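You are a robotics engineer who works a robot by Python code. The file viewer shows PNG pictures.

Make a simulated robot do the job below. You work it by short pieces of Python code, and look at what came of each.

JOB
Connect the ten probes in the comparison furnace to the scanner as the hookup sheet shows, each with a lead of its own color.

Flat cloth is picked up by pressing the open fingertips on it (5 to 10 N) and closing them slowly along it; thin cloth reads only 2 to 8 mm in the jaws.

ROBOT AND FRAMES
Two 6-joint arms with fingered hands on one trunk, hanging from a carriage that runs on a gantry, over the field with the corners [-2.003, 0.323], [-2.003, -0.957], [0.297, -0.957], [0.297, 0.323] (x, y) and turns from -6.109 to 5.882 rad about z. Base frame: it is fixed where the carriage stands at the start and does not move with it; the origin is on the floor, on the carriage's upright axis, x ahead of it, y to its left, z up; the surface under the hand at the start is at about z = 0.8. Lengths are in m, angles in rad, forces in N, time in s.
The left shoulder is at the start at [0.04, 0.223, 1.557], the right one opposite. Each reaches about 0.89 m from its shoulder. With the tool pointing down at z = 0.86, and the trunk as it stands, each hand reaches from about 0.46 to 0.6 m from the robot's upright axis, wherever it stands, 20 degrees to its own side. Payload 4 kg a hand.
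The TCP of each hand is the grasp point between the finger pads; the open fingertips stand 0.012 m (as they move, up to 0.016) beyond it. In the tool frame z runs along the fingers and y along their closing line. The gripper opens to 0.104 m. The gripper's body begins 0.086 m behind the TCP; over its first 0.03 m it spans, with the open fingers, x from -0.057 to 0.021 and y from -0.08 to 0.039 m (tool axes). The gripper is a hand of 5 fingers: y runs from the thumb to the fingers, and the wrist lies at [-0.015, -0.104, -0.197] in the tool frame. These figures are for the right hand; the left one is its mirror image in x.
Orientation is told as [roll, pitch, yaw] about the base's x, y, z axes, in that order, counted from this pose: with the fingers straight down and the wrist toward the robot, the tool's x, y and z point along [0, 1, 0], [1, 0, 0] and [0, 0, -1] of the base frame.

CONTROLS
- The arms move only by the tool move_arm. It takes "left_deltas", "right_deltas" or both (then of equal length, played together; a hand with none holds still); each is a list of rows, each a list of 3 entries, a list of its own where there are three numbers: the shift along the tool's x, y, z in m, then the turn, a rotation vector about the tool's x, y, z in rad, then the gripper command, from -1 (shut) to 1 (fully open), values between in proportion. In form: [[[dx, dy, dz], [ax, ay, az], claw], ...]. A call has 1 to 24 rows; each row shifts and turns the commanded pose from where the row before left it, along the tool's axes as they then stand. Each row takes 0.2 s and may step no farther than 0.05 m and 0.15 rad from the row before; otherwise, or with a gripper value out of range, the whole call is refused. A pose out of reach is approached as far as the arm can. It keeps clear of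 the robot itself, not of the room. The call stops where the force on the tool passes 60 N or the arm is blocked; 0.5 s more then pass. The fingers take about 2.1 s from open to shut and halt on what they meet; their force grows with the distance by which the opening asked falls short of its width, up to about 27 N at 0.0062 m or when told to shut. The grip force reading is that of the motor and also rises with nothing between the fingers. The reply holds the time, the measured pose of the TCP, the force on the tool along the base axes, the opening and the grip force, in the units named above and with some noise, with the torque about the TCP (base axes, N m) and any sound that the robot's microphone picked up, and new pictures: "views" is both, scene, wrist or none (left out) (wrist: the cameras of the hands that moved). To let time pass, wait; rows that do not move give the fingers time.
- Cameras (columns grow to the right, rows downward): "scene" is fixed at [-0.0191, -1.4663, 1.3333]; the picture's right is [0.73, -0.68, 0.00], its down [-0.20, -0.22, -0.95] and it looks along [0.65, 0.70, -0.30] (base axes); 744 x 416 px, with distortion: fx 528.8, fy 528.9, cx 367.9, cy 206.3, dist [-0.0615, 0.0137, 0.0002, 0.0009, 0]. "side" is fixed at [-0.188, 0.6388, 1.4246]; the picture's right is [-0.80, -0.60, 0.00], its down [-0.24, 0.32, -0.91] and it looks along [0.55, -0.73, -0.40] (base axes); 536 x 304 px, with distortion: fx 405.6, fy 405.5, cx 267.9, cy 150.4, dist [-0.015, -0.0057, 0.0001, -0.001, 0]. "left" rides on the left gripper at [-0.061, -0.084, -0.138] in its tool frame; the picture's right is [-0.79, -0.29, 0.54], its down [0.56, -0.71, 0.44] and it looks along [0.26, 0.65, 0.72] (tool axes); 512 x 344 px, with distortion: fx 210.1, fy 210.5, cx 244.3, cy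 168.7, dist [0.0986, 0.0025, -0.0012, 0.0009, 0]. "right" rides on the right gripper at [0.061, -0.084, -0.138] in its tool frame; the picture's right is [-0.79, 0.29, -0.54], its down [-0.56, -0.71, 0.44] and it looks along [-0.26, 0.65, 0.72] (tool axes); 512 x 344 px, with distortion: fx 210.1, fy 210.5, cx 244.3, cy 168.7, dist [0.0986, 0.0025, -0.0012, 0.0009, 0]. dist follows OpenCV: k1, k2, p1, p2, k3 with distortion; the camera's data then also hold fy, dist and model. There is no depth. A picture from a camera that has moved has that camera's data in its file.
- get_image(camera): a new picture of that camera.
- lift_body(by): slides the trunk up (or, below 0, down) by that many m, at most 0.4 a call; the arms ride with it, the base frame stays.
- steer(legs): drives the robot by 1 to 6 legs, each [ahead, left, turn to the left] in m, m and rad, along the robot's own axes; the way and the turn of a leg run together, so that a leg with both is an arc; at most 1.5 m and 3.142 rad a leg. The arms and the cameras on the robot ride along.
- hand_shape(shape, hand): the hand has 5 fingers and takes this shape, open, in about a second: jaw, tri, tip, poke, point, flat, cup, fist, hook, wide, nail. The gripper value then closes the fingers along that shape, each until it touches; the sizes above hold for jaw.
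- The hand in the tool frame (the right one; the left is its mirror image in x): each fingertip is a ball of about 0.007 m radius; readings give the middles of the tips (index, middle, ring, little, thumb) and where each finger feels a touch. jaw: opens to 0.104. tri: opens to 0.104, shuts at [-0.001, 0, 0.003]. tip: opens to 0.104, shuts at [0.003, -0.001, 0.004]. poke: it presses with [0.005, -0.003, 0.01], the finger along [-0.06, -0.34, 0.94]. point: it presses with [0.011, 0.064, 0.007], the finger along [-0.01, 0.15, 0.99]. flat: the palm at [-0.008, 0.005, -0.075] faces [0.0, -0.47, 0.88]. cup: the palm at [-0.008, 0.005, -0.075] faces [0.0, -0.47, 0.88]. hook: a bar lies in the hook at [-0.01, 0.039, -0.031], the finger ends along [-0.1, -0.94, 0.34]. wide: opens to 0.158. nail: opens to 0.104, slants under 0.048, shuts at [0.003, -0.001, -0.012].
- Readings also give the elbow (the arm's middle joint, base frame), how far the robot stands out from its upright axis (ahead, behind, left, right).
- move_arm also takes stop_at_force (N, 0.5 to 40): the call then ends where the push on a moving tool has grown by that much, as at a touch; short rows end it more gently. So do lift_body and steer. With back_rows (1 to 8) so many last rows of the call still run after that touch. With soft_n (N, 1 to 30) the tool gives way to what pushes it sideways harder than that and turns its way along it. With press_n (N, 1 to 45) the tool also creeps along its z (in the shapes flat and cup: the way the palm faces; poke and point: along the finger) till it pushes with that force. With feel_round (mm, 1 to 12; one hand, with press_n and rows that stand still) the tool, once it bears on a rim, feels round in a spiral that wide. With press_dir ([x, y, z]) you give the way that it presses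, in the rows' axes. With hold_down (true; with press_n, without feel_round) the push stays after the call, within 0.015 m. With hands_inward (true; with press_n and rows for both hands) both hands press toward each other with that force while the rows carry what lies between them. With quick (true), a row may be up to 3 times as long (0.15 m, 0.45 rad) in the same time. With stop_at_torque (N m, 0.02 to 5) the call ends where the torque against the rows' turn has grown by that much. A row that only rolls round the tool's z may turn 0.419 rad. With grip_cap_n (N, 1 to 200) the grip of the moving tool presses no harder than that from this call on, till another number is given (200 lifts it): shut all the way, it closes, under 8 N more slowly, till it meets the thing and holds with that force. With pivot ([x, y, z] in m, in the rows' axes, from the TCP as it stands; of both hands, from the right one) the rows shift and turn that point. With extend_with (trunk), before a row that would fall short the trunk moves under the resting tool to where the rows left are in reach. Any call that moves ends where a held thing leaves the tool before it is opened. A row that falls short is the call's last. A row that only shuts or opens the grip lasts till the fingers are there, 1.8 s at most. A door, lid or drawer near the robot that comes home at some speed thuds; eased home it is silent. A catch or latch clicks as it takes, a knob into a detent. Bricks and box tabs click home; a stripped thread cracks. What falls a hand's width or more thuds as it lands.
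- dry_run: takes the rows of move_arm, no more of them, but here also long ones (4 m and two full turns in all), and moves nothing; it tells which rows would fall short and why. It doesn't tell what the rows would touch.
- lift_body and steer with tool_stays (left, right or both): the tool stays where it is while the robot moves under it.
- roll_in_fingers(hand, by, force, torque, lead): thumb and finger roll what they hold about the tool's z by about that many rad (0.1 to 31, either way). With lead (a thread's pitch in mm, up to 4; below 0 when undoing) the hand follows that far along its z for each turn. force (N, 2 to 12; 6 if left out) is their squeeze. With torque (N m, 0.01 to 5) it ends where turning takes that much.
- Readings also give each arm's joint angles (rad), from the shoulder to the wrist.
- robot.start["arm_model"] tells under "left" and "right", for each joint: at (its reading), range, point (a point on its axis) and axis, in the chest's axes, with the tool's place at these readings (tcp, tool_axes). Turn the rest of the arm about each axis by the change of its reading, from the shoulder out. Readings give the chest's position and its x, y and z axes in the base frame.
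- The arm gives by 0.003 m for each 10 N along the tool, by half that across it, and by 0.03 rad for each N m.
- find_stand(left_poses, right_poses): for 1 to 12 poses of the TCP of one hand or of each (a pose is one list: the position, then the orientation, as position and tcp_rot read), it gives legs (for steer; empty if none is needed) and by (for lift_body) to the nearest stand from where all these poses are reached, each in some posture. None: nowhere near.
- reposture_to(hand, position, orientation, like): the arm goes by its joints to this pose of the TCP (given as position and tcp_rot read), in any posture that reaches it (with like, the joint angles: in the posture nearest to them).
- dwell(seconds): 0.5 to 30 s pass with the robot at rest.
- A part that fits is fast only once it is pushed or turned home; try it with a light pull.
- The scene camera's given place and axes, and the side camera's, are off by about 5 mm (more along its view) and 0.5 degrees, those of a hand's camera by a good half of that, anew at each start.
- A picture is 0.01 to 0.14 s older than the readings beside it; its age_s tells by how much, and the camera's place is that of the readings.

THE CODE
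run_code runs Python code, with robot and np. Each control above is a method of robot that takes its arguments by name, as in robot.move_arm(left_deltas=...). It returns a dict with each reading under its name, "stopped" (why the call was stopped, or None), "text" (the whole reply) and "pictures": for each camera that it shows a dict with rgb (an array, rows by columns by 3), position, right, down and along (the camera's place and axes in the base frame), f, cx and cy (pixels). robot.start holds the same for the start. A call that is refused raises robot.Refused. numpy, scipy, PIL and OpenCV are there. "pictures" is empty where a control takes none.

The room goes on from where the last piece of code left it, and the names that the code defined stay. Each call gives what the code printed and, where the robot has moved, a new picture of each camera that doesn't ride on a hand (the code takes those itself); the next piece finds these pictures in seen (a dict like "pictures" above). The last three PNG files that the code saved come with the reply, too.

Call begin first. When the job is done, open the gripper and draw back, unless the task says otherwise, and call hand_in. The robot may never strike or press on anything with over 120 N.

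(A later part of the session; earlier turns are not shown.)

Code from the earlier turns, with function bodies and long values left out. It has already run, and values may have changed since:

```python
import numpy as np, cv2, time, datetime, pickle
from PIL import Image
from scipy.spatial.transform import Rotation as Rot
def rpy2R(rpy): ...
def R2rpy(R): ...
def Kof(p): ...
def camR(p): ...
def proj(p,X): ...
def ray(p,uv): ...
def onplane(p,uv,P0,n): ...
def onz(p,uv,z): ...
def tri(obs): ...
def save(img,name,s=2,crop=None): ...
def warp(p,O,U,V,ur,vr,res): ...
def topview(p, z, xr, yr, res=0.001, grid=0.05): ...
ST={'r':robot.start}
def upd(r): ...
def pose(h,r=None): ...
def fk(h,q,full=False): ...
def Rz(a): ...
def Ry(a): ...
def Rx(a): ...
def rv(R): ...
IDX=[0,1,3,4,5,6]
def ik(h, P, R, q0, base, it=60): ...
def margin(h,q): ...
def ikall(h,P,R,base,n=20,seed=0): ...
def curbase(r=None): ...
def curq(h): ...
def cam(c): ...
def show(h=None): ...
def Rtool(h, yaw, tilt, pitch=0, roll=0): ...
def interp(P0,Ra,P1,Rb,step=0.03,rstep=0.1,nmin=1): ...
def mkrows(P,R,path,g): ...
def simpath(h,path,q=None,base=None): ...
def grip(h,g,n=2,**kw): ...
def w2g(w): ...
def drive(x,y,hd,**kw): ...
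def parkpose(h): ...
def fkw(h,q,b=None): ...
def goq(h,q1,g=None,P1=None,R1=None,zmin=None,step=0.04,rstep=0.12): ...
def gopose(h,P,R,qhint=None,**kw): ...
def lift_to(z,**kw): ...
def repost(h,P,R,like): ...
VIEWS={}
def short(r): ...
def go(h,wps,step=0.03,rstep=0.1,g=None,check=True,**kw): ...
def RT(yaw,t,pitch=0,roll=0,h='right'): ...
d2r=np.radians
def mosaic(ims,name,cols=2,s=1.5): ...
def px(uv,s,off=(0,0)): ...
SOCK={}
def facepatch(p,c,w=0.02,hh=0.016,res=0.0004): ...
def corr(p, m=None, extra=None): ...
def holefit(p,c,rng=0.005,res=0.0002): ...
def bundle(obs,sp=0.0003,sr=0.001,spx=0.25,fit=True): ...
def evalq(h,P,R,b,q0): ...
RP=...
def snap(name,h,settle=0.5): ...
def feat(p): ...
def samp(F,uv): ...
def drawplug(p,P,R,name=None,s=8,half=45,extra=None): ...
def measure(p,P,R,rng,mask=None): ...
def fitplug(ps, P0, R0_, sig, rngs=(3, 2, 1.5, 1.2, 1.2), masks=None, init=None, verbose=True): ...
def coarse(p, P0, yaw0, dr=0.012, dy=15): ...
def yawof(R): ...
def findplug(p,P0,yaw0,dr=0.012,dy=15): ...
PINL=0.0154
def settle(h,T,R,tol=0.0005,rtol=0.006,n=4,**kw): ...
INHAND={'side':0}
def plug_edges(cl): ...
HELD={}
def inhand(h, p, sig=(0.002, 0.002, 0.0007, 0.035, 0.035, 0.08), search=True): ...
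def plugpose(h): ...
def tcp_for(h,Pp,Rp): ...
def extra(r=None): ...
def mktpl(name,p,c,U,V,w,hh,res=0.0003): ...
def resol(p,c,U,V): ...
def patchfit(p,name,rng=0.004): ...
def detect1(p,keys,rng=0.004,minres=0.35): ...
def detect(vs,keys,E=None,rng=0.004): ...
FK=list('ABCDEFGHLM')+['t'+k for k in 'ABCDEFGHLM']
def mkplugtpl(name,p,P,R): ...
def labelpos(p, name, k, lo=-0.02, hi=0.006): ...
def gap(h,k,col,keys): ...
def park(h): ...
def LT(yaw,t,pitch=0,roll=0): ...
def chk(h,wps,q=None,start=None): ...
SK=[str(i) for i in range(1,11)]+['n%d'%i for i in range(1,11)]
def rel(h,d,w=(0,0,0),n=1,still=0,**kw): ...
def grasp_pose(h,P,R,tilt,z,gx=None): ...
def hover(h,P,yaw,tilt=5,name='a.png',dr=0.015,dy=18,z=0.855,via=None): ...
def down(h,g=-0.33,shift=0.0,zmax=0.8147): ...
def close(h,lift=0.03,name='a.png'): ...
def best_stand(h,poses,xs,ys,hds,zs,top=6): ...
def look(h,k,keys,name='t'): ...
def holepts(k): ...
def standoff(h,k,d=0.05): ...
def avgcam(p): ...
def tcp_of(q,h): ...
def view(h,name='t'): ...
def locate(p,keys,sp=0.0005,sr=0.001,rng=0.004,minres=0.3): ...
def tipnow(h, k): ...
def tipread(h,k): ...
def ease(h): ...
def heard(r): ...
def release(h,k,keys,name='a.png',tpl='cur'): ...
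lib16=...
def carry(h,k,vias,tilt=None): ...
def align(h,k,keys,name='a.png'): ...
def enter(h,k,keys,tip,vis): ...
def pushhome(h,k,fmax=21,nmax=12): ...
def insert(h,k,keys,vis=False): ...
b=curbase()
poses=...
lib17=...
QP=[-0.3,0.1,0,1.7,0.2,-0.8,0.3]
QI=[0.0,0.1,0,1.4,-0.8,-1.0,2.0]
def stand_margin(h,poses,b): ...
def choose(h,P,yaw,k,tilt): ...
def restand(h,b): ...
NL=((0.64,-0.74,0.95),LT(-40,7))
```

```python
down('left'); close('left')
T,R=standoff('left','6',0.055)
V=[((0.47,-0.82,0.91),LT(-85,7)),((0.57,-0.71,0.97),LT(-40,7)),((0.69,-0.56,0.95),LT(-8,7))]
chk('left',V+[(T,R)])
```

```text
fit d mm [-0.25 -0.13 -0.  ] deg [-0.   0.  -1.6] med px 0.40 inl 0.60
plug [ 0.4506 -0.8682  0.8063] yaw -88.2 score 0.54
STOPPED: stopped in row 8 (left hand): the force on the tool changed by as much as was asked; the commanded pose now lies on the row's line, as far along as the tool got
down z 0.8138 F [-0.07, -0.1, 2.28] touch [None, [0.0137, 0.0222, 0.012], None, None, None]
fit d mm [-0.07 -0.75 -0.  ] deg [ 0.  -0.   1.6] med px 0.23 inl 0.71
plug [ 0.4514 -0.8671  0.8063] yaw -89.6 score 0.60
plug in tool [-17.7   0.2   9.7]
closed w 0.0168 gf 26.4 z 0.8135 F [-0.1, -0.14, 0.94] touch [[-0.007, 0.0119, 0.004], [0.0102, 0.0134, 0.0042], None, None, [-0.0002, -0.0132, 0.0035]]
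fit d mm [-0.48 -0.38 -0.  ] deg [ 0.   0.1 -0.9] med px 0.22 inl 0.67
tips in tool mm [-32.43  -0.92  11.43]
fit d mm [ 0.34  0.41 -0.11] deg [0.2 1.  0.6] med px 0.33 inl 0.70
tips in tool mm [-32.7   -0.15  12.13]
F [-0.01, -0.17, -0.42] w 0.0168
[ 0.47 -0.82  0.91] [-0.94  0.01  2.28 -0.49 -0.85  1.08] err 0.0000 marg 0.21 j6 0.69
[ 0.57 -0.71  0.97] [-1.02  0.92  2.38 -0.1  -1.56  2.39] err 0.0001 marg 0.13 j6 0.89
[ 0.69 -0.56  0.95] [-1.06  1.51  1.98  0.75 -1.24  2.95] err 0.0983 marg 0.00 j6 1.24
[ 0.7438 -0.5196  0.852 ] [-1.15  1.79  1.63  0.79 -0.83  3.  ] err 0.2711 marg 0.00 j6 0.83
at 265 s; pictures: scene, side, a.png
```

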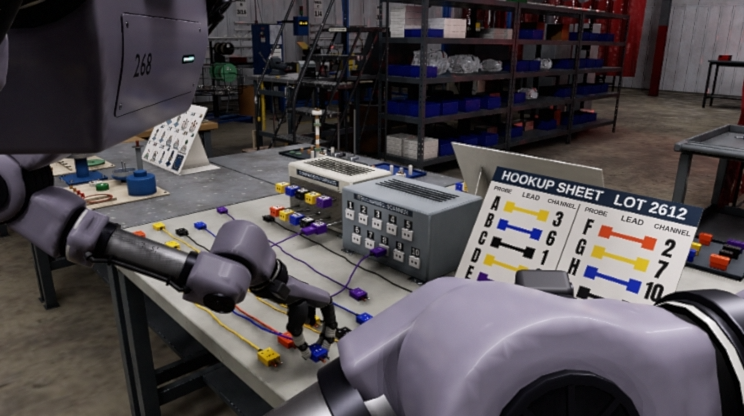

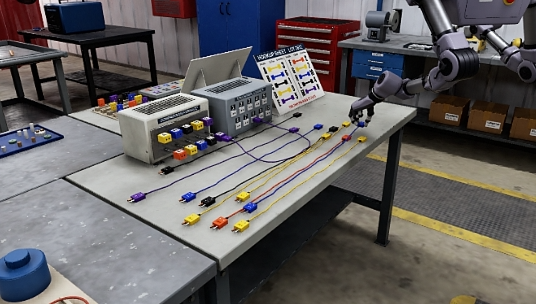

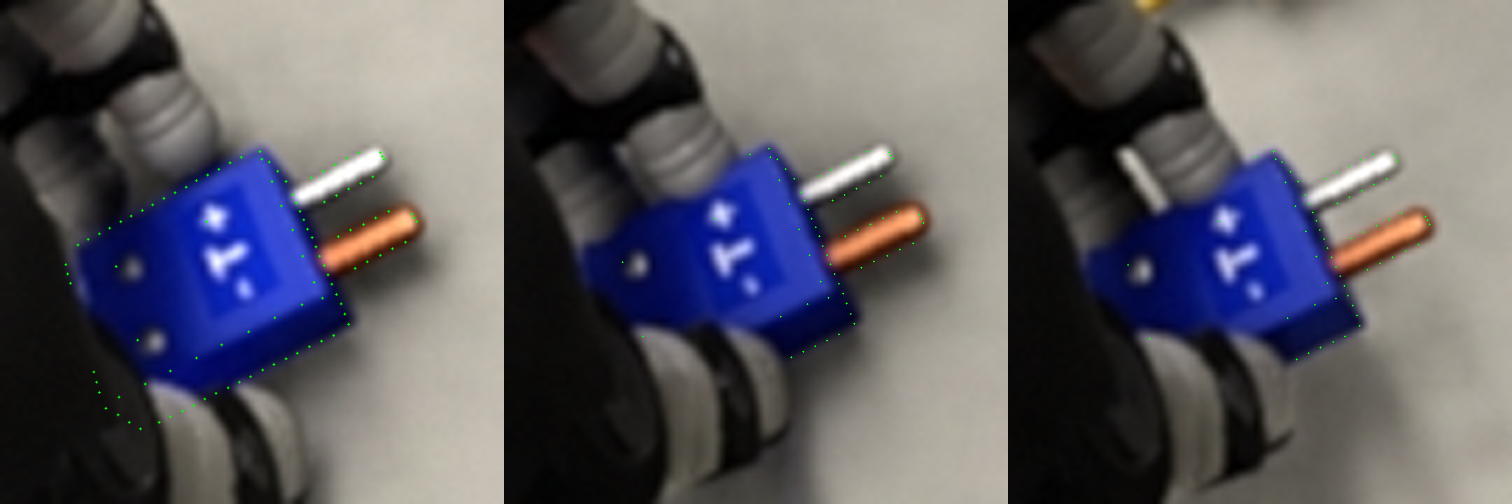

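```python
go('left',[((0.47,-0.82,0.91),LT(-85,7)),((0.58,-0.73,0.95),LT(-45,7))],step=0.018,rstep=0.08)
restand('left',(0.18,-0.953,-0.35,1.42)); show('left'); extra()
T,R=standoff('left','6',0.055)
V=[((0.69,-0.56,0.94),LT(-8,7))]; chk('left',V+[(T,R)])
carry('left','6',V); tip=align('left','6',SK+FK)
```

```text
stand [ 0.181  -0.9517 -0.349   1.4176] [ 0.5765 -0.727   0.949 ]
left P [0.5765, -0.727, 0.949] rpy [-0.126, 0.003, 0.795] F [-0.5, 0.4, 0.0] w 0.0169 gf 27.3 q [-0.466, -0.042, 0.0, 2.178, -0.574, -1.333, 1.19]
base [ 0.181  -0.9517 -0.349   1.4176] t 273.7
  > left_touch : [[-0.0066, 0.0125, 0.0038], [0.0101, 0.0117, 0.0026], None, None, [-0.0003, -0.0132, 0.0023]]
[ 0.69 -0.56  0.94] [-0.19  0.55  1.79 -0.11 -1.67  1.9 ] err 0.0000 marg 0.34 j6 1.39
[ 0.7438 -0.5196  0.852 ] [ 0.07  0.46  1.21 -0.2  -1.39  1.98] err 0.0000 marg 0.38 j6 1.39
locate ['1', '2', '6', '7', 'n2', 'n6', 'n7', 'tH', 'tL', 'tM'] shift [ 0.6 -0.2  0. ] res 0.14
fit d mm [ 0.81  0.05 -0.02] deg [0.  0.3 2.3] med px 0.19 inl 0.93
tips in tool mm [-33.23   0.42  11.72]
tip-hole mm [-53.22  -0.07  -0.63] deg [ 0.  -0.5  1.5] F [-0.28, -0.02, -0.19]
locate ['1', '2', '3', 'n2', 'n6', 'n7', 'tL', 'tM'] shift [ 0.1 -0.3  0.4] res 0.21
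fit d mm [ 0.68  0.03 -0.03] deg [0.  0.2 2.2] med px 0.21 inl 0.91
tips in tool mm [-33.11   0.39  11.65]
tip-hole mm [-31.34   0.32   0.45] deg [-0.  -0.7 -0.1] F [-0.12, 0.24, 0.17]
at 280 s; pictures: scene, side, a.png
```

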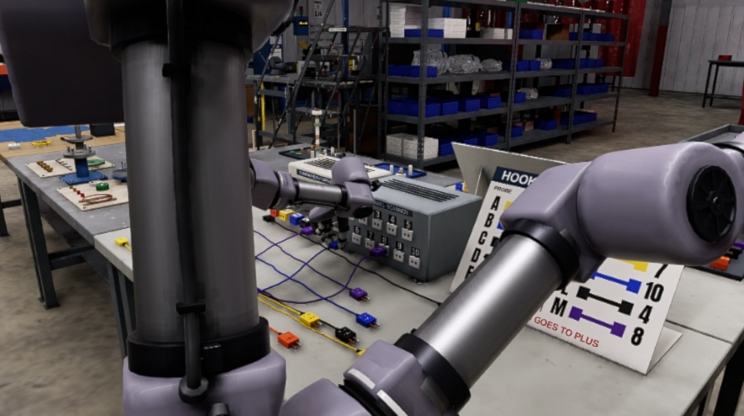

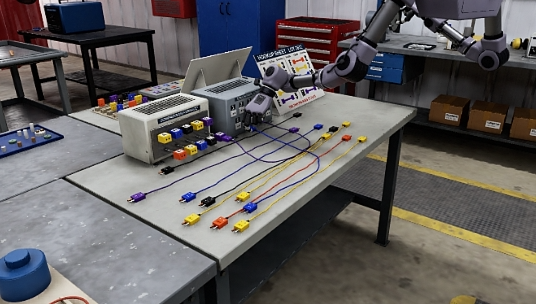

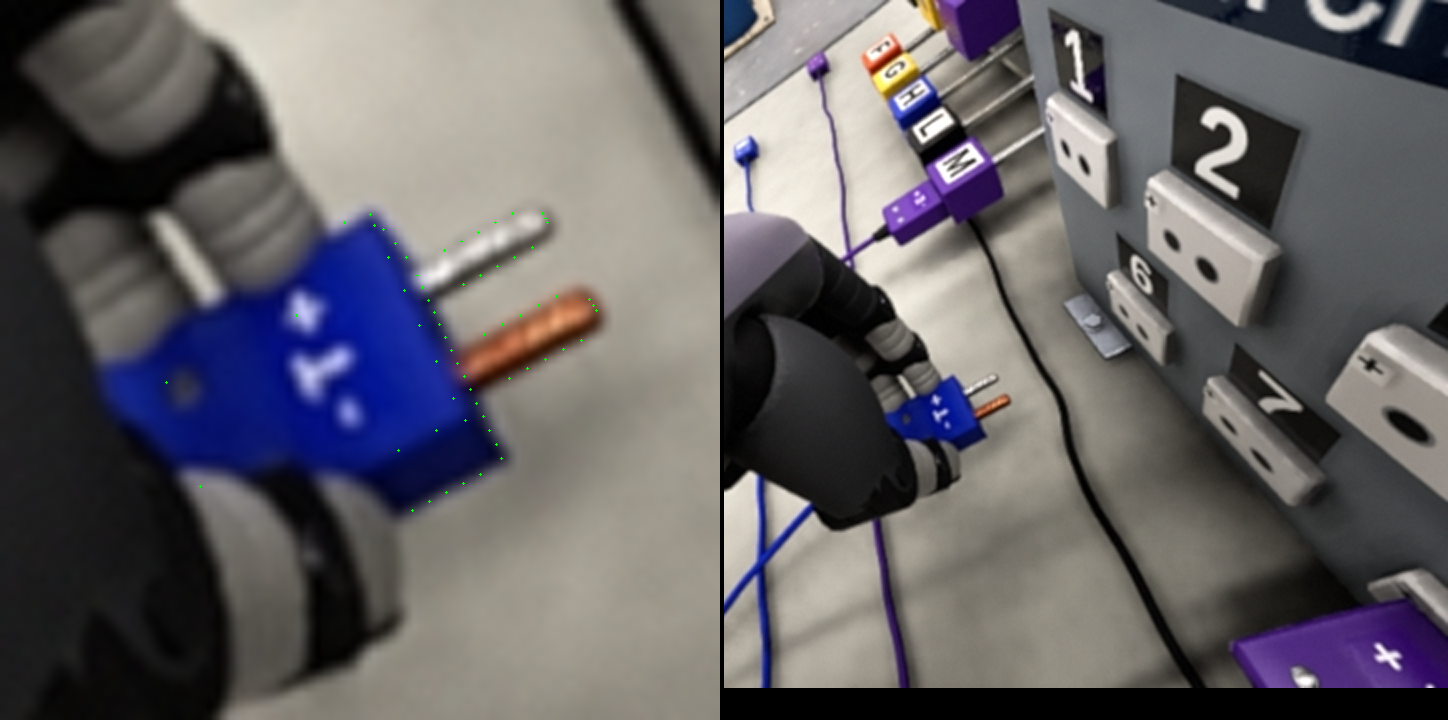

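```python
enter('left','6',SK+FK,tip,False); pushhome('left','6'); release('left','6',SK+FK)
```

```text
tip(read) mm [-4.  -0.7 -0.4] F [0.21, -0.13, -0.59] T [0.01, -0.01, -0.01] w 0.0162
  tip(read) mm [-4.3  1.4 -0.5] F [-0.27, 0.12, 0.17] T [-0.01, 0.02, 0.0] w 0.0162
  tip(read) mm [-3.5 -0.4  1. ] F [0.06, 0.1, -0.6] T [-0.01, -0.01, 0.0] w 0.0162
  tip(read) mm [-2.1 -1.2  0.8] F [0.21, 0.04, 0.16] T [-0.01, -0.04, 0.01] w 0.0162
  tip(read) mm [ 4.9  1.1 -1.1] F [-3.95, 1.27, -0.48] T [0.06, 0.0, 0.05] w 0.0166
  push [ 8.4 -0.6  1.1] F [-3.6  1.6  0.2] 
  push [9.3 0.3 0.9] F [-5.4  0.8  0.3] 
  push [10.6  0.5  0.2] F [-8.7  0.1  0.4] 
  push [13.2  2.  -1.1] F [-12.6  -0.9   3.6] 
  push [15.8  1.2 -0.3] F [-9.8  0.3  0.7] snap
  push [16.3  1.3 -0.7] F [-14.1  -0.9   2. ] 
  eased F [-4.95, 1.62, -3.48]
locate ['1', '2', '7', 'n1', 'n2', 'n6', 'n7', 'tE', 'tH', 'tL', 'tM'] shift [-1.  -0.1  0.3] res 0.08
AFTER RELEASE 6 gap -0.4 side 0.2 sc 0.98
at 304 s; pictures: scene, side, a.png
```

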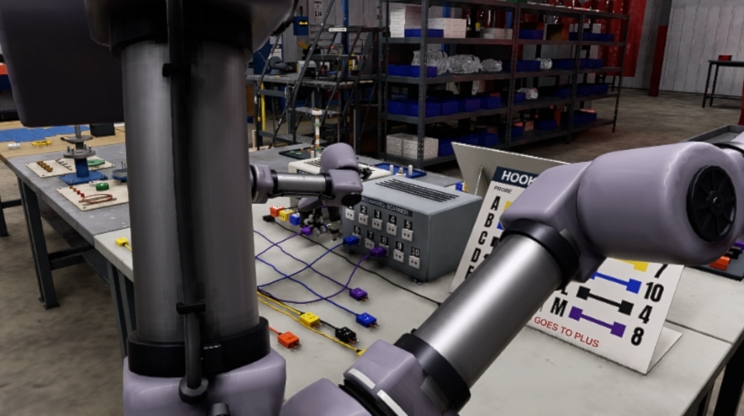

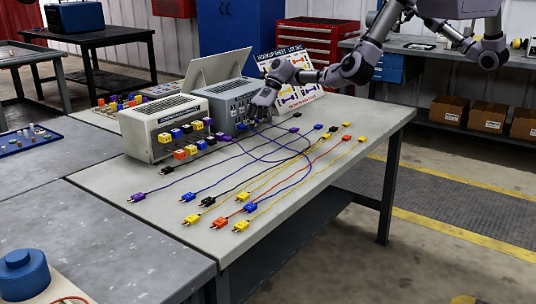

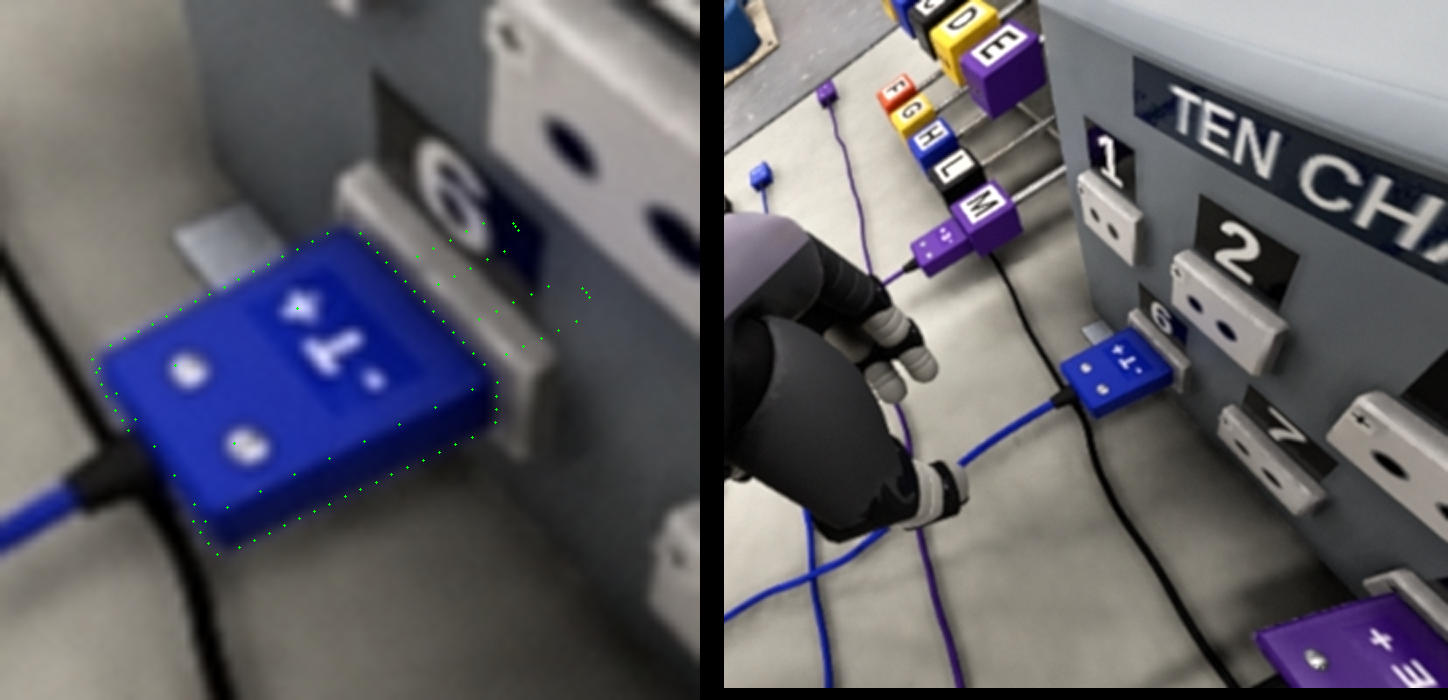

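```python
lib18=r'''
def enter(h,k,keys,tip,vis):
    r=rel(h,np.array([-0.004,0,0])-tip,n=6,stop_at_force=5)
    if r['stopped']: raise Exception('touch on the approach')
    def meas():
        if vis:
            p=locate(snap('t',h),keys); P,R=p['tcp']; HP,HR=HELD[h]['est']; t=P+R@(HP+HR@[PINL,0,0])-SOCK[k]; print('  tip(seen)',np.round(t*1000,1),'F',ST['r'][h+'_mean force']); return t
        return tipnow(h,k)[1]
    tip=meas()
    for i in range(2):
        if np.hypot(tip[1],tip[2])<(0.0006 if vis else 0.0009): break
        rel(h,np.r_[0.0007,-(0.8 if vis else 0.55)*tip[1:]],n=2); tip=meas()
    r=rel(h,[0.0065-tip[0],0,0],n=10,stop_at_force=4.5); tip=meas()
    if tip[0]<0.0033: raise Exception('not entered')
    return tip
def neutral(h):
    P,R=pose(h)
    if h=='left': go(h,[((min(P[0],0.72),P[1],max(P[2],0.95)),None),((0.63,-0.73,0.96),LT(-42,7))])
    else: go(h,[((min(P[0],0.70),P[1],max(P[2],0.95)),None),((0.62,-0.17,0.96),RT(45,5))])
def LT(yaw,t,pitch=0,roll=0): return RT(yaw,t,pitch,roll,'left')
'''
open('lib18.py','w').write(lib18); exec(lib18)
print(onz(corr(VIEWS['hov']),px((1290-724+724-724+424+0,0),2),0.81) if False else '')
neutral('left')
b=choose('left',(0.535,-0.89),-90,'7',7); restand('left',b)
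Pp,Rp=hover('left',(0.537,-0.907),-90,tilt=7); show('left')
```

```text
now -1.00 best (np.float64(0.2668332184020384), (0.16, -0.953, -0.7, 1.44))
stand [ 0.1563 -0.955  -0.699   1.4396] [ 0.6285 -0.7274  0.9586]
fit d mm [ 0.2  -1.03 -0.  ] deg [0.  0.  0.3] med px 0.14 inl 0.77
plug [ 0.538  -0.9032  0.8063] yaw -86.7 score 0.64
left P [0.538, -0.8729, 0.8522] rpy [-0.117, -0.002, 0.004] F [1.0, 0.5, -0.7] w 0.0474 gf 0.1 q [-0.684, -0.044, 0.0, 1.897, -0.543, -0.691, 1.035]
base [ 0.1563 -0.9551 -0.699   1.4396] t 314.1
at 314 s; pictures: scene, side, a.png
```

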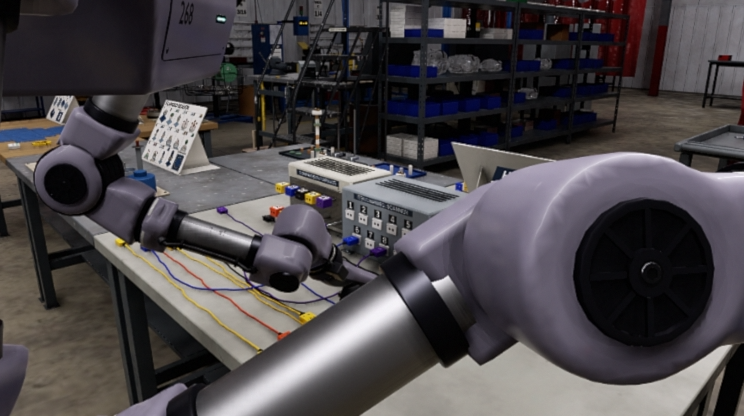

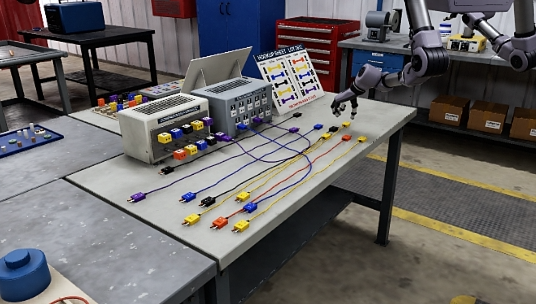

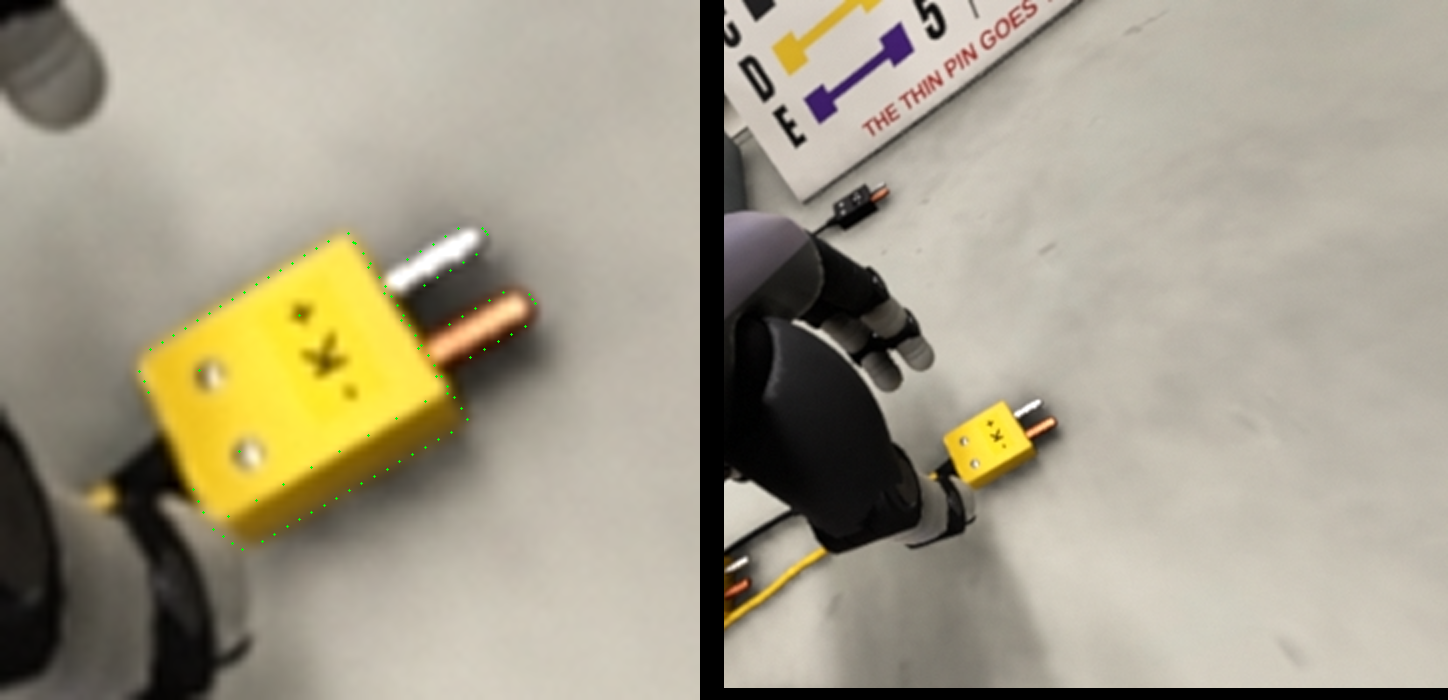

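```python
down('left'); close('left',name='b.png')
go('left',[((0.535,-0.84,0.92),LT(-85,7)),((0.57,-0.74,0.98),LT(-55,7))],step=0.018,rstep=0.08)
restand('left',(0.18,-0.953,-0.35,1.42))
carry('left','7',[((0.69,-0.60,0.95),LT(-8,7))]); tip=align('left','7',SK+FK)
```

```text
fit d mm [-0.51 -0.4  -0.  ] deg [ 0.  -0.  -2.8] med px 0.23 inl 0.72
plug [ 0.5376 -0.9028  0.8063] yaw -86.5 score 0.51
STOPPED: stopped in row 8 (left hand): the force on the tool changed by as much as was asked; the commanded pose now lies on the row's line, as far along as the tool got
down z 0.8129 F [-0.72, -0.49, 2.94] touch [None, [0.0139, 0.022, 0.0117], None, None, None]
fit d mm [-0.33 -0.73 -0.  ] deg [ 0.   0.  -0.6] med px 0.27 inl 0.66
plug [ 0.5377 -0.9025  0.8063] yaw -87.1 score 0.56
plug in tool [-18.9  -0.8   8.9]
closed w 0.0178 gf 27.2 z 0.8117 F [0.15, -0.08, 1.06] touch [[-0.0064, 0.0116, 0.0038], [0.0105, 0.0118, 0.003], None, None, [0.0014, -0.0126, 0.0032]]
fit d mm [0.25 5.07 0.01] deg [ 0.   0.  -0.1] med px 0.13 inl 0.69
tips in tool mm [-33.77   4.98  10.16]
fit d mm [ 0.22 -5.04 -0.31] deg [-0.3  1.5 -0.6] med px 0.27 inl 0.80
tips in tool mm [-33.74  -0.41  11.36]
F [-0.08, 0.06, 0.11] w 0.0178
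stand [ 0.1844 -0.9533 -0.354   1.4211] [ 0.5716 -0.7437  0.9811]
locate ['1', '2', '3', '7', 'n3', 'n6', 'n7', 'n8', 'tL', 'tM'] shift [-0.4 -0.5  0.1] res 0.1
fit d mm [ 0.06  0.27 -0.  ] deg [ 0.   0.1 -0.3] med px 0.14 inl 0.94
tips in tool mm [-33.83   5.07  10.2 ]
tip-hole mm [-56.43   6.3    1.28] deg [ 0.4 -1.5  0.1] F [-0.11, -0.11, -0.7]
locate ['3', '4', 'n3', 'tL', 'tM'] shift [-0.1 -0.2  0.7] res 0.1
fit d mm [ 0.46 -5.23 -0.1 ] deg [-0.   0.2 -0.3] med px 0.29 inl 0.72
tips in tool mm [-34.11  -0.46  10.43]
tip-hole mm [-29.65  -6.08  -0.79] deg [0.3 0.1 0.1] F [-0.3, -0.1, -0.23]
at 337 s; pictures: scene, side, b.png, a.png
```

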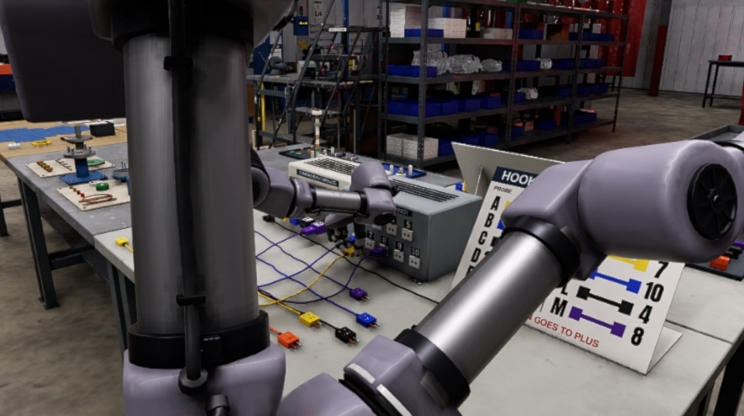

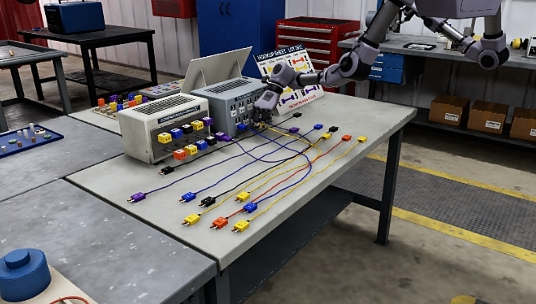

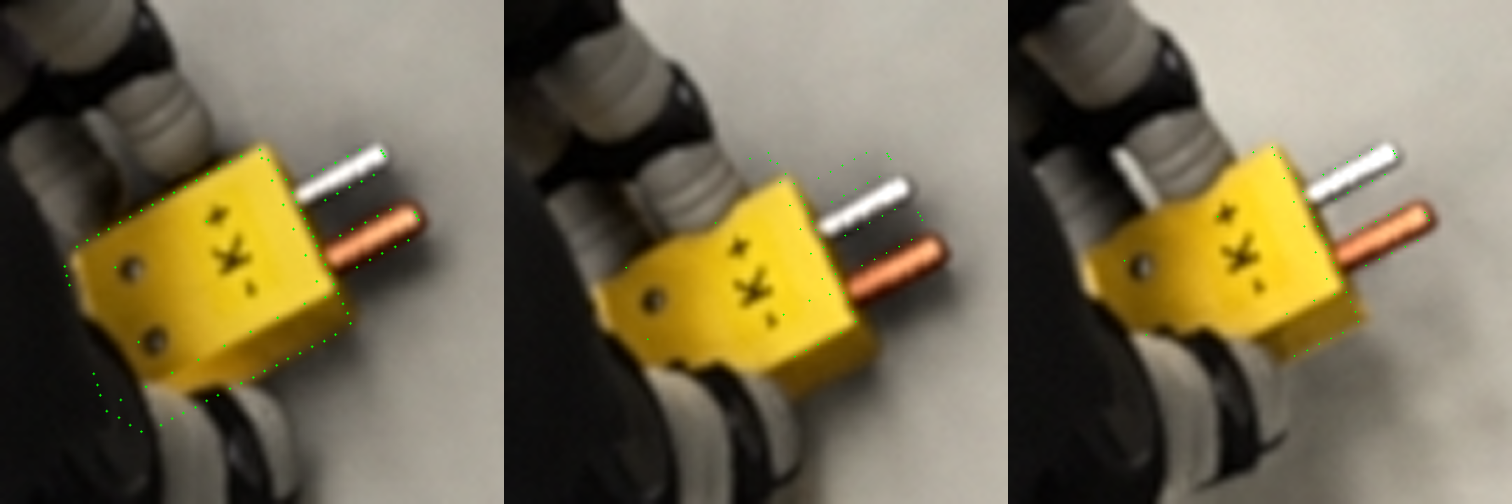

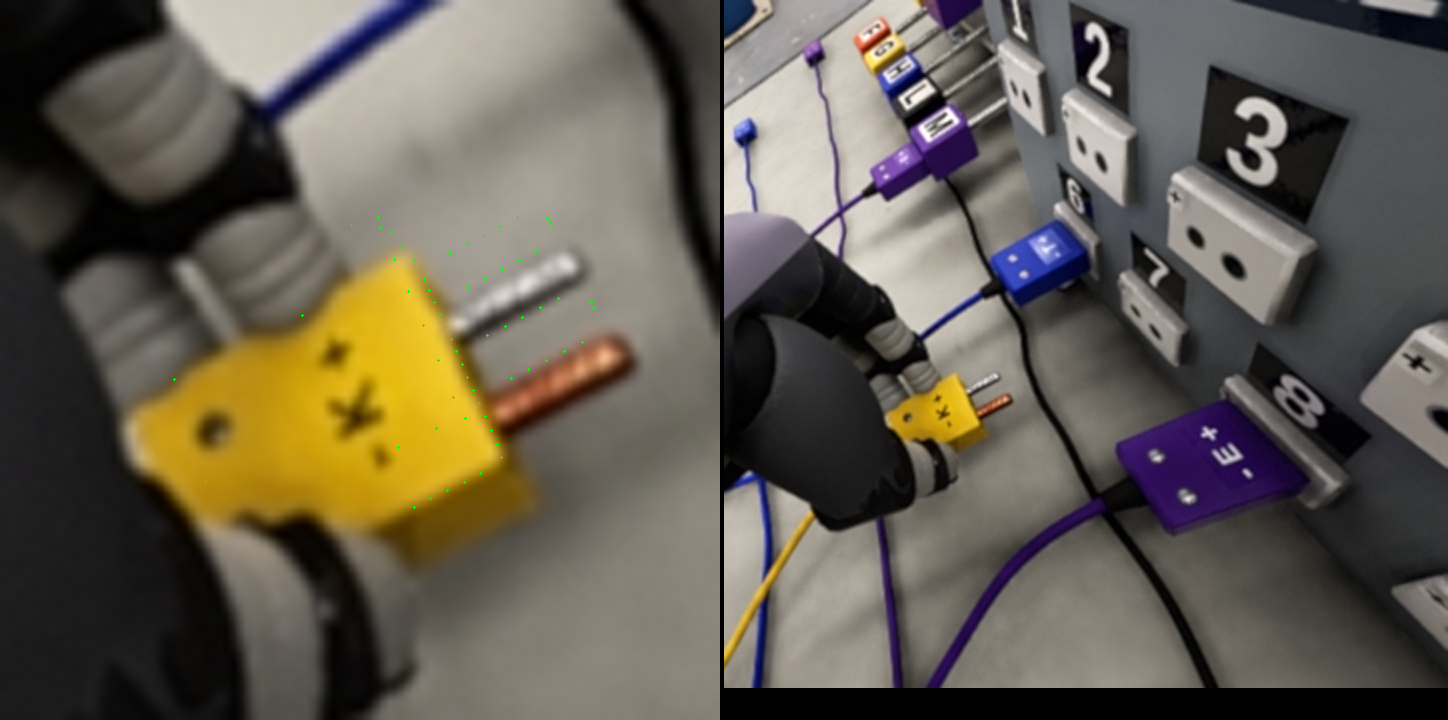

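```python
lib19=r'''
def inhand(h,p,sig=(0.002,0.002,0.0007,0.035,0.035,0.08),search=True):
    P,R=p['tcp']; HP,HR=HELD[h]['prior']; INHAND['side']=1; cb=np.array([-0.018,0,0])
    HP=HP.copy(); HP[1]-=(HP+HR@cb)[1]
    try:
        P0,R0_=P+R@HP,R@HR; best=-1e9; F=feat(p)
        X,T,K=plug_edges(R0_.T@(p['position']-P0)); m=(K<2); X=X[m];T=T[m]
        pin=np.array([[x,-0.00555,0] for x in np.linspace(0.005,0.013,5)])
        for dx in np.arange(-.002,.0021,.001):
          for dy in np.arange(-.0025,.0026,.0005):
            for da in np.arange(-6,7,1.5):
                x=np.array([dx,dy,0,0,0,np.radians(da)]); Rr=R0_@Rz(x[5]); Pp=P0+R0_@(cb+x[:3])-Rr@cb
                W=Pp+X@Rr.T; uv=proj(p,W); t=proj(p,W+0.0005*T@Rr.T)-uv; n=np.stack([-t[:,1],t[:,0]],1); n/=np.linalg.norm(n,axis=1)[:,None]
                S=samp(F,np.r_[uv+n,uv-n,proj(p,Pp+pin@Rr.T)]); N=len(uv); D=S[:N]-S[N:2*N]
                sc=np.sqrt(np.sqrt((D**2).sum(1))).mean()+0.06*S[2*N:,1].mean()-0.5*(dy/0.002)**2*0.2
                if sc>best: best=sc; init=x
        P1,R1=fitplug(p,P0,R0_,sig,rngs=(1.5,1.5,1.2,1.2,1.2),init=init)
        im=drawplug(p,P1,R1); cu=samp(F,proj(p,P1+pin@R1.T))[:,1].mean()
    finally: INHAND['side']=0
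    HELD[h]['est']=(R.T@(P1-P),R.T@R1); print('tips in tool mm',np.round((HELD[h]['est'][0]+HELD[h]['est'][1]@[PINL,0,0])*1000,2),'copper a* %.0f'%cu)
    if cu<10: Image.fromarray(im).save('a.png'); raise Exception('copper pin not where expected')
    return P1,R1,im
def align(h,k,keys,name='a.png'):
    p,P1,R1,tip,im=look(h,k,keys); ims=[im,cv2.resize(p['rgb'],None,fx=2,fy=2,interpolation=cv2.INTER_CUBIC)[:,(0 if h=='right' else 300):(724 if h=='right' else 1024)]]
    mosaic(ims,name,2,1)
    if p['n']<2 or np.abs(tip[1:]).max()>0.008 or np.abs(rv(R1)).max()>0.09: raise Exception('check the stand-off')
    w=-rv(R1); w=np.where(np.abs(w)>0.01,w,0); P,R=p['tcp']; arm=P1+R1@[PINL,0,0]-P
    rel(h,np.array([-0.03,0,0])-tip-np.cross(w,arm),w,n=4,still=1)
    e1=HELD[h]['est']; p,P1,R1,tip,im=look(h,k,keys); e2=HELD[h]['est']
    if np.linalg.norm((e1[0]+e1[1]@[PINL,0,0])-(e2[0]+e2[1]@[PINL,0,0]))>0.0015: mosaic([ims[0],im],name,2,1); raise Exception('in-hand fits disagree')
    HELD[h]['est']=((e1[0]+e2[0])/2,Rot.from_matrix([e1[1],e2[1]]).mean().as_matrix())
    return tip
'''
open('lib19.py','w').write(lib19); exec(lib19)
q=corr(VIEWS['g0']); q['tcp']=tcp_of(q,'left'); _,_,a=inhand('left',q,sig=(0.002,0.003,0.0002,0.01,0.01,0.08)); HELD['left']['prior']=HELD['left']['est']
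rel('left',[-0.022,0.005,0],n=4); tip=align('left','7',SK+FK)
```

```text
fit d mm [ 0.07 -0.46  0.  ] deg [0.  0.1 0.2] med px 0.37 inl 0.64
tips in tool mm [-33.82  -0.83  10.25] copper a* 27
locate ['1', '2', '3', '7', 'n3', 'n6', 'n7', 'n8', 'tL', 'tM'] shift [ 0.3  0.3 -0.1] res 0.2
fit d mm [ 0.45 -0.08 -0.03] deg [-0.   0.1  0.4] med px 0.17 inl 0.85
tips in tool mm [-34.26  -0.25  10.4 ] copper a* 22
tip-hole mm [-51.14  -0.89  -0.25] deg [0.4 0.2 1. ] F [0.27, 0.12, -0.09]
locate ['3', '4', 'n3', 'tL'] shift [-0.3  0.2 -0.4] res 0.07
fit d mm [ 0.24 -0.03 -0.  ] deg [ 0.   0.1 -0.1] med px 0.26 inl 0.74
tips in tool mm [-34.05  -0.47  10.37] copper a* 22
tip-hole mm [-29.62  -0.56   0.04] deg [ 0.4  0.3 -0.4] F [0.04, -0.24, -0.87]
at 341 s; pictures: scene, side, a.png
```

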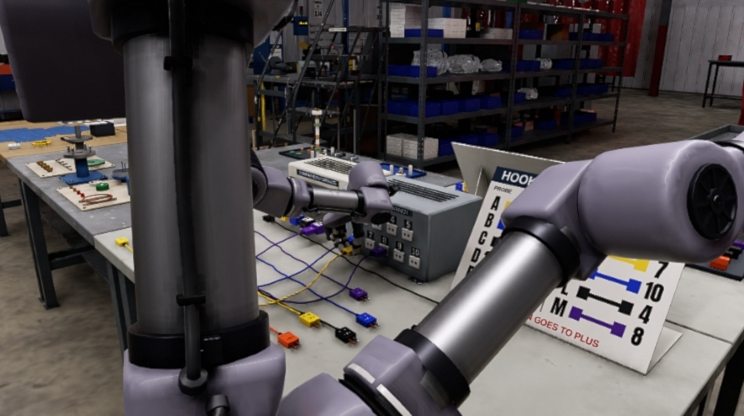

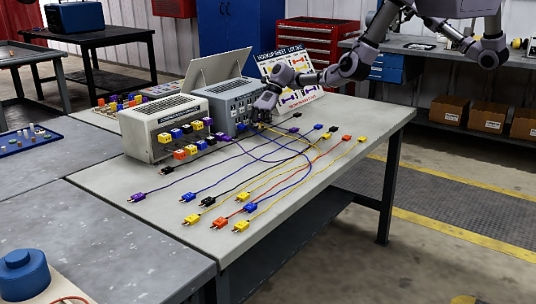

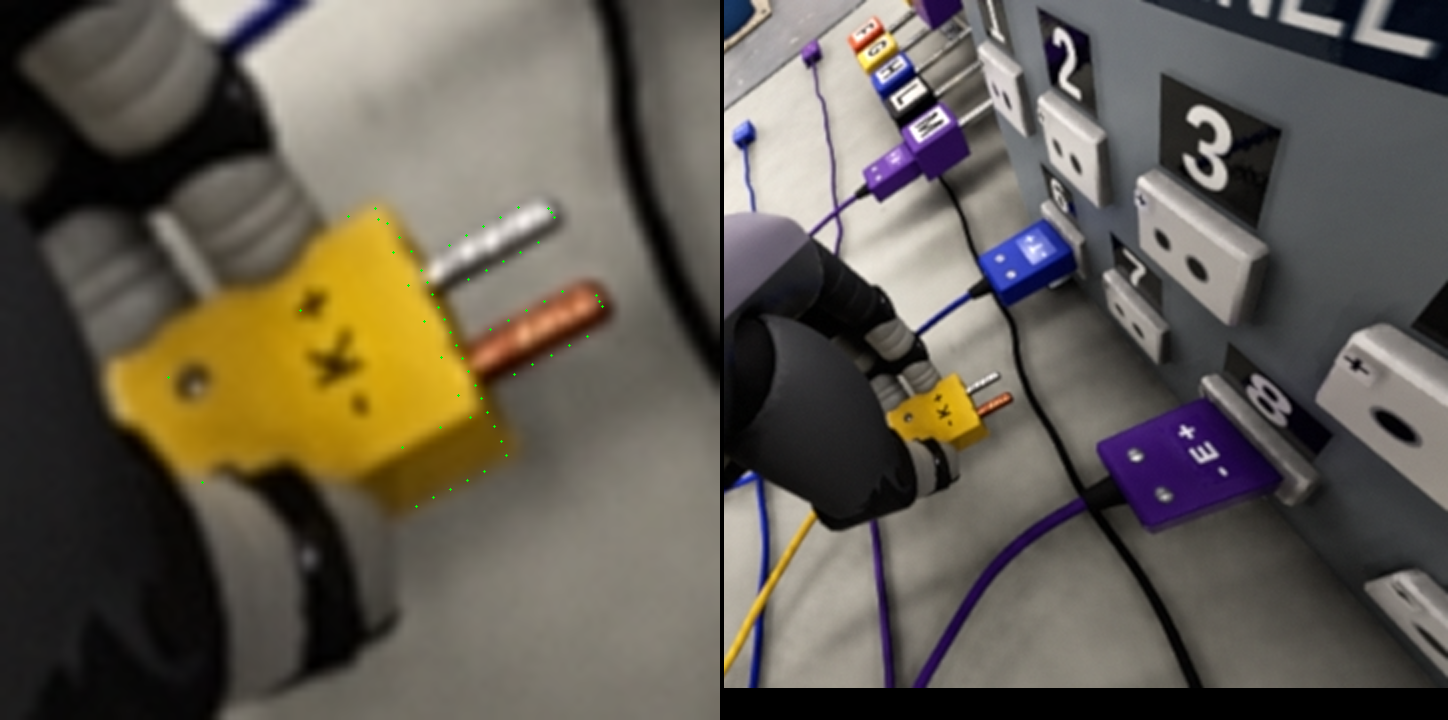

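```python
src=open('lib11.py').read().replace("P[2]=(P[2]+PK['z'])/2","P[2]=0.25*(P[2]+PK['z'])/2+0.75*(0.8+0.012*np.cos(d2r(tilt))+0.014*np.sin(d2r(tilt))-0.0004)")
open('lib11.py','w').write(src)
exec(src[src.index('def close'):])
HP,HR=HELD['left']['prior']; HELD['left']['prior']=(HP+[0,0,0.0007],HR)
p,P1,R1,tip,im=look('left','7',SK+FK)
enter('left','7',SK+FK,tip,False); pushhome('left','7'); release('left','7',SK+FK)
```

```text
locate ['3', '4', 'n3', 'tL'] shift [ 0.1 -0.1 -0.1] res 0.07
fit d mm [0.17 0.25 0.  ] deg [0.  0.1 0.2] med px 0.23 inl 0.74
tips in tool mm [-33.98  -0.03  11.05] copper a* 23
tip-hole mm [-29.63  -0.15  -0.72] deg [ 0.4  0.3 -0.1] F [0.07, -0.02, -0.05]
  tip(read) mm [-3.2  0.8  1.7] F [0.36, -0.3, -0.43] T [-0.03, -0.02, 0.01] w 0.017
  tip(read) mm [-3.5 -0.2  0.2] F [-0.05, 0.03, -0.38] T [-0.01, 0.05, -0.02] w 0.017
STOPPED: stopped in row 10 (left hand): the force on the tool changed by as much as was asked; the commanded pose now lies on the row's line, as far along as the tool got
  tip(read) mm [ 4.6 -0.5 -1.1] F [-2.62, 0.45, 0.49] T [-0.01, -0.06, -0.03] w 0.017
  push [ 7.2 -0.6  0.1] F [-3.   0.8 -0.3] 
  push [ 8.4 -0.1  0.8] F [-4.4  0.2  0.1] 
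  push [ 9.6 -0.1 -0.2] F [-8.   0.2  1.2] 
  push [10.6  0.6 -0.9] F [-11.2  -0.1   1.1] 
  push [11.5  1.2 -0.5] F [-13.2  -0.8   2.8] 
  push [15.9  1.2 -0.3] F [-11.4   1.   -0.6] snap
  push [16.   1.1 -0.7] F [-14.2   0.8  -0.2] 
  eased F [-4.45, 0.6, -3.28]
locate ['1', '2', '3', 'n1', 'n2', 'n3', 'n6', 'n7', 'n8', 'tL', 'tM'] shift [ 0.2 -0.3  0.5] res 0.17
AFTER RELEASE 7 gap -0.2 side -0.0 sc 0.97
at 365 s; pictures: scene, side, a.png
```

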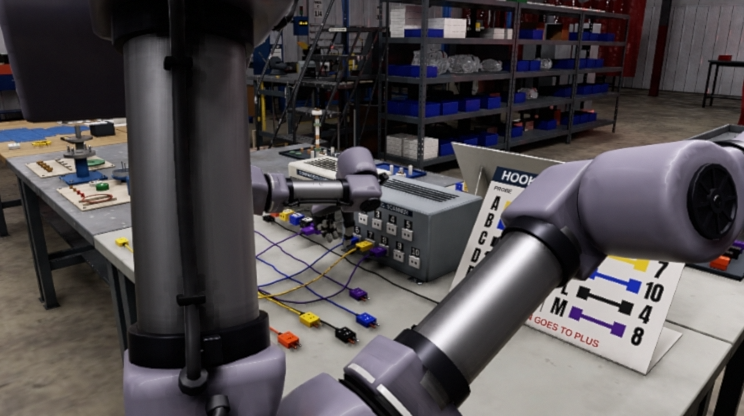

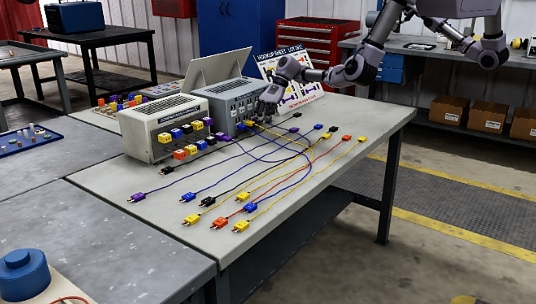

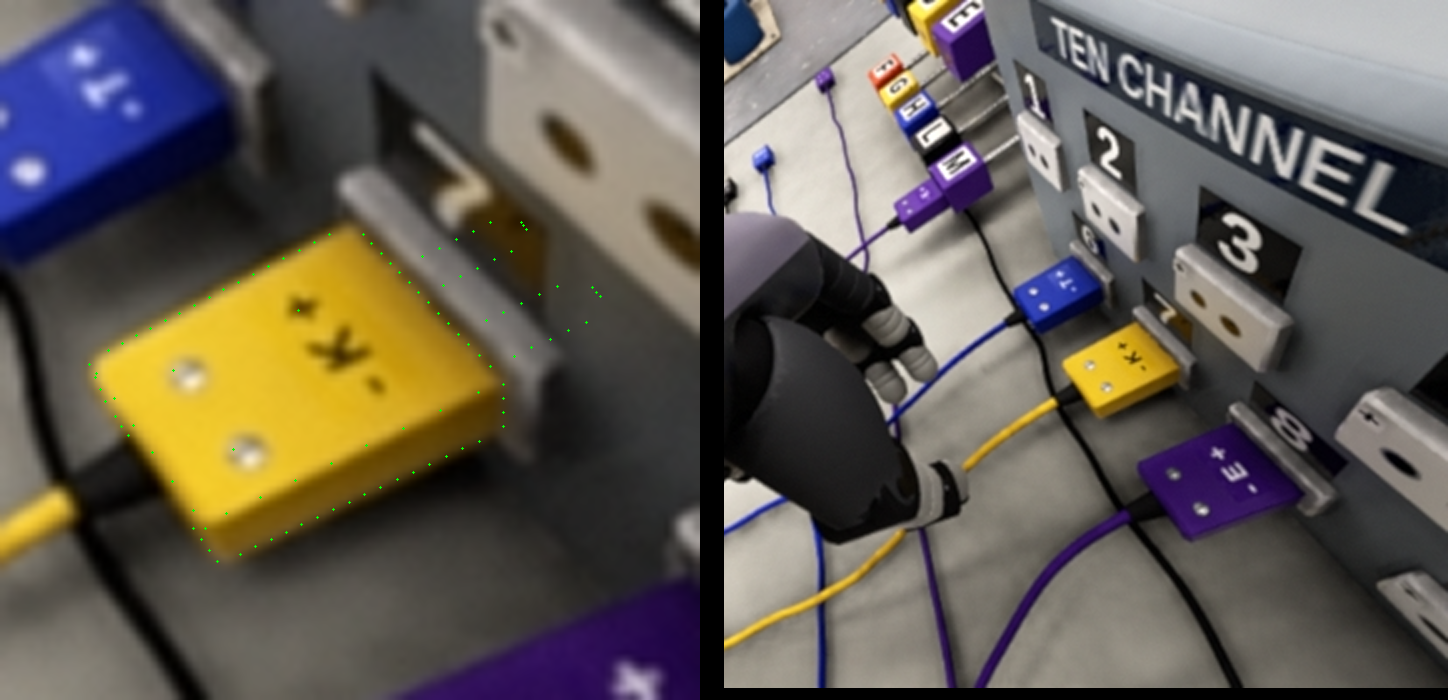

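```python
go('left',[((0.70,-0.57,0.96),None),((0.66,-0.52,1.02),LT(-70,0))])
a=view('left','o1'); 
Image.fromarray(topview(a,0.804,(0.35,0.87),(-0.95,-0.3),0.0005)).save('a.png')
Image.fromarray(topview(cam('side'),0.806,(0.3,0.9),(-1.0,0.15))).save('b.png')
```

```text
Traceback (most recent call last):
  File "code66", line 2, in <module>
    go('left',[((0.70,-0.57,0.96),None),((0.66,-0.52,1.02),LT(-70,0))])
    ~~^^^^^^^^^^^^^^^^^^^^^^^^^^^^^^^^^^^^^^^^^^^^^^^^^^^^^^^^^^^^^^^^^
Exception: path check failed err 0.017 q [-0.6986  1.1405  0.      2.0786  0.1893 -1.2725  1.9348] at [ 0.6754 -0.5392  0.9969]
at 365 s; pictures: none, as the robot has not moved
```

```python
go('left',[((0.70,-0.58,0.95),None),((0.64,-0.62,0.96),LT(-60,0))])
a=view('left','o1'); 
Image.fromarray(topview(a,0.804,(0.35,0.87),(-0.95,-0.3),0.0005)).save('a.png')
Image.fromarray(topview(cam('side'),0.806,(0.3,0.9),(-1.0,0.15))).save('b.png')
```

```text
at 369 s; pictures: scene, side, a.png, b.png
```

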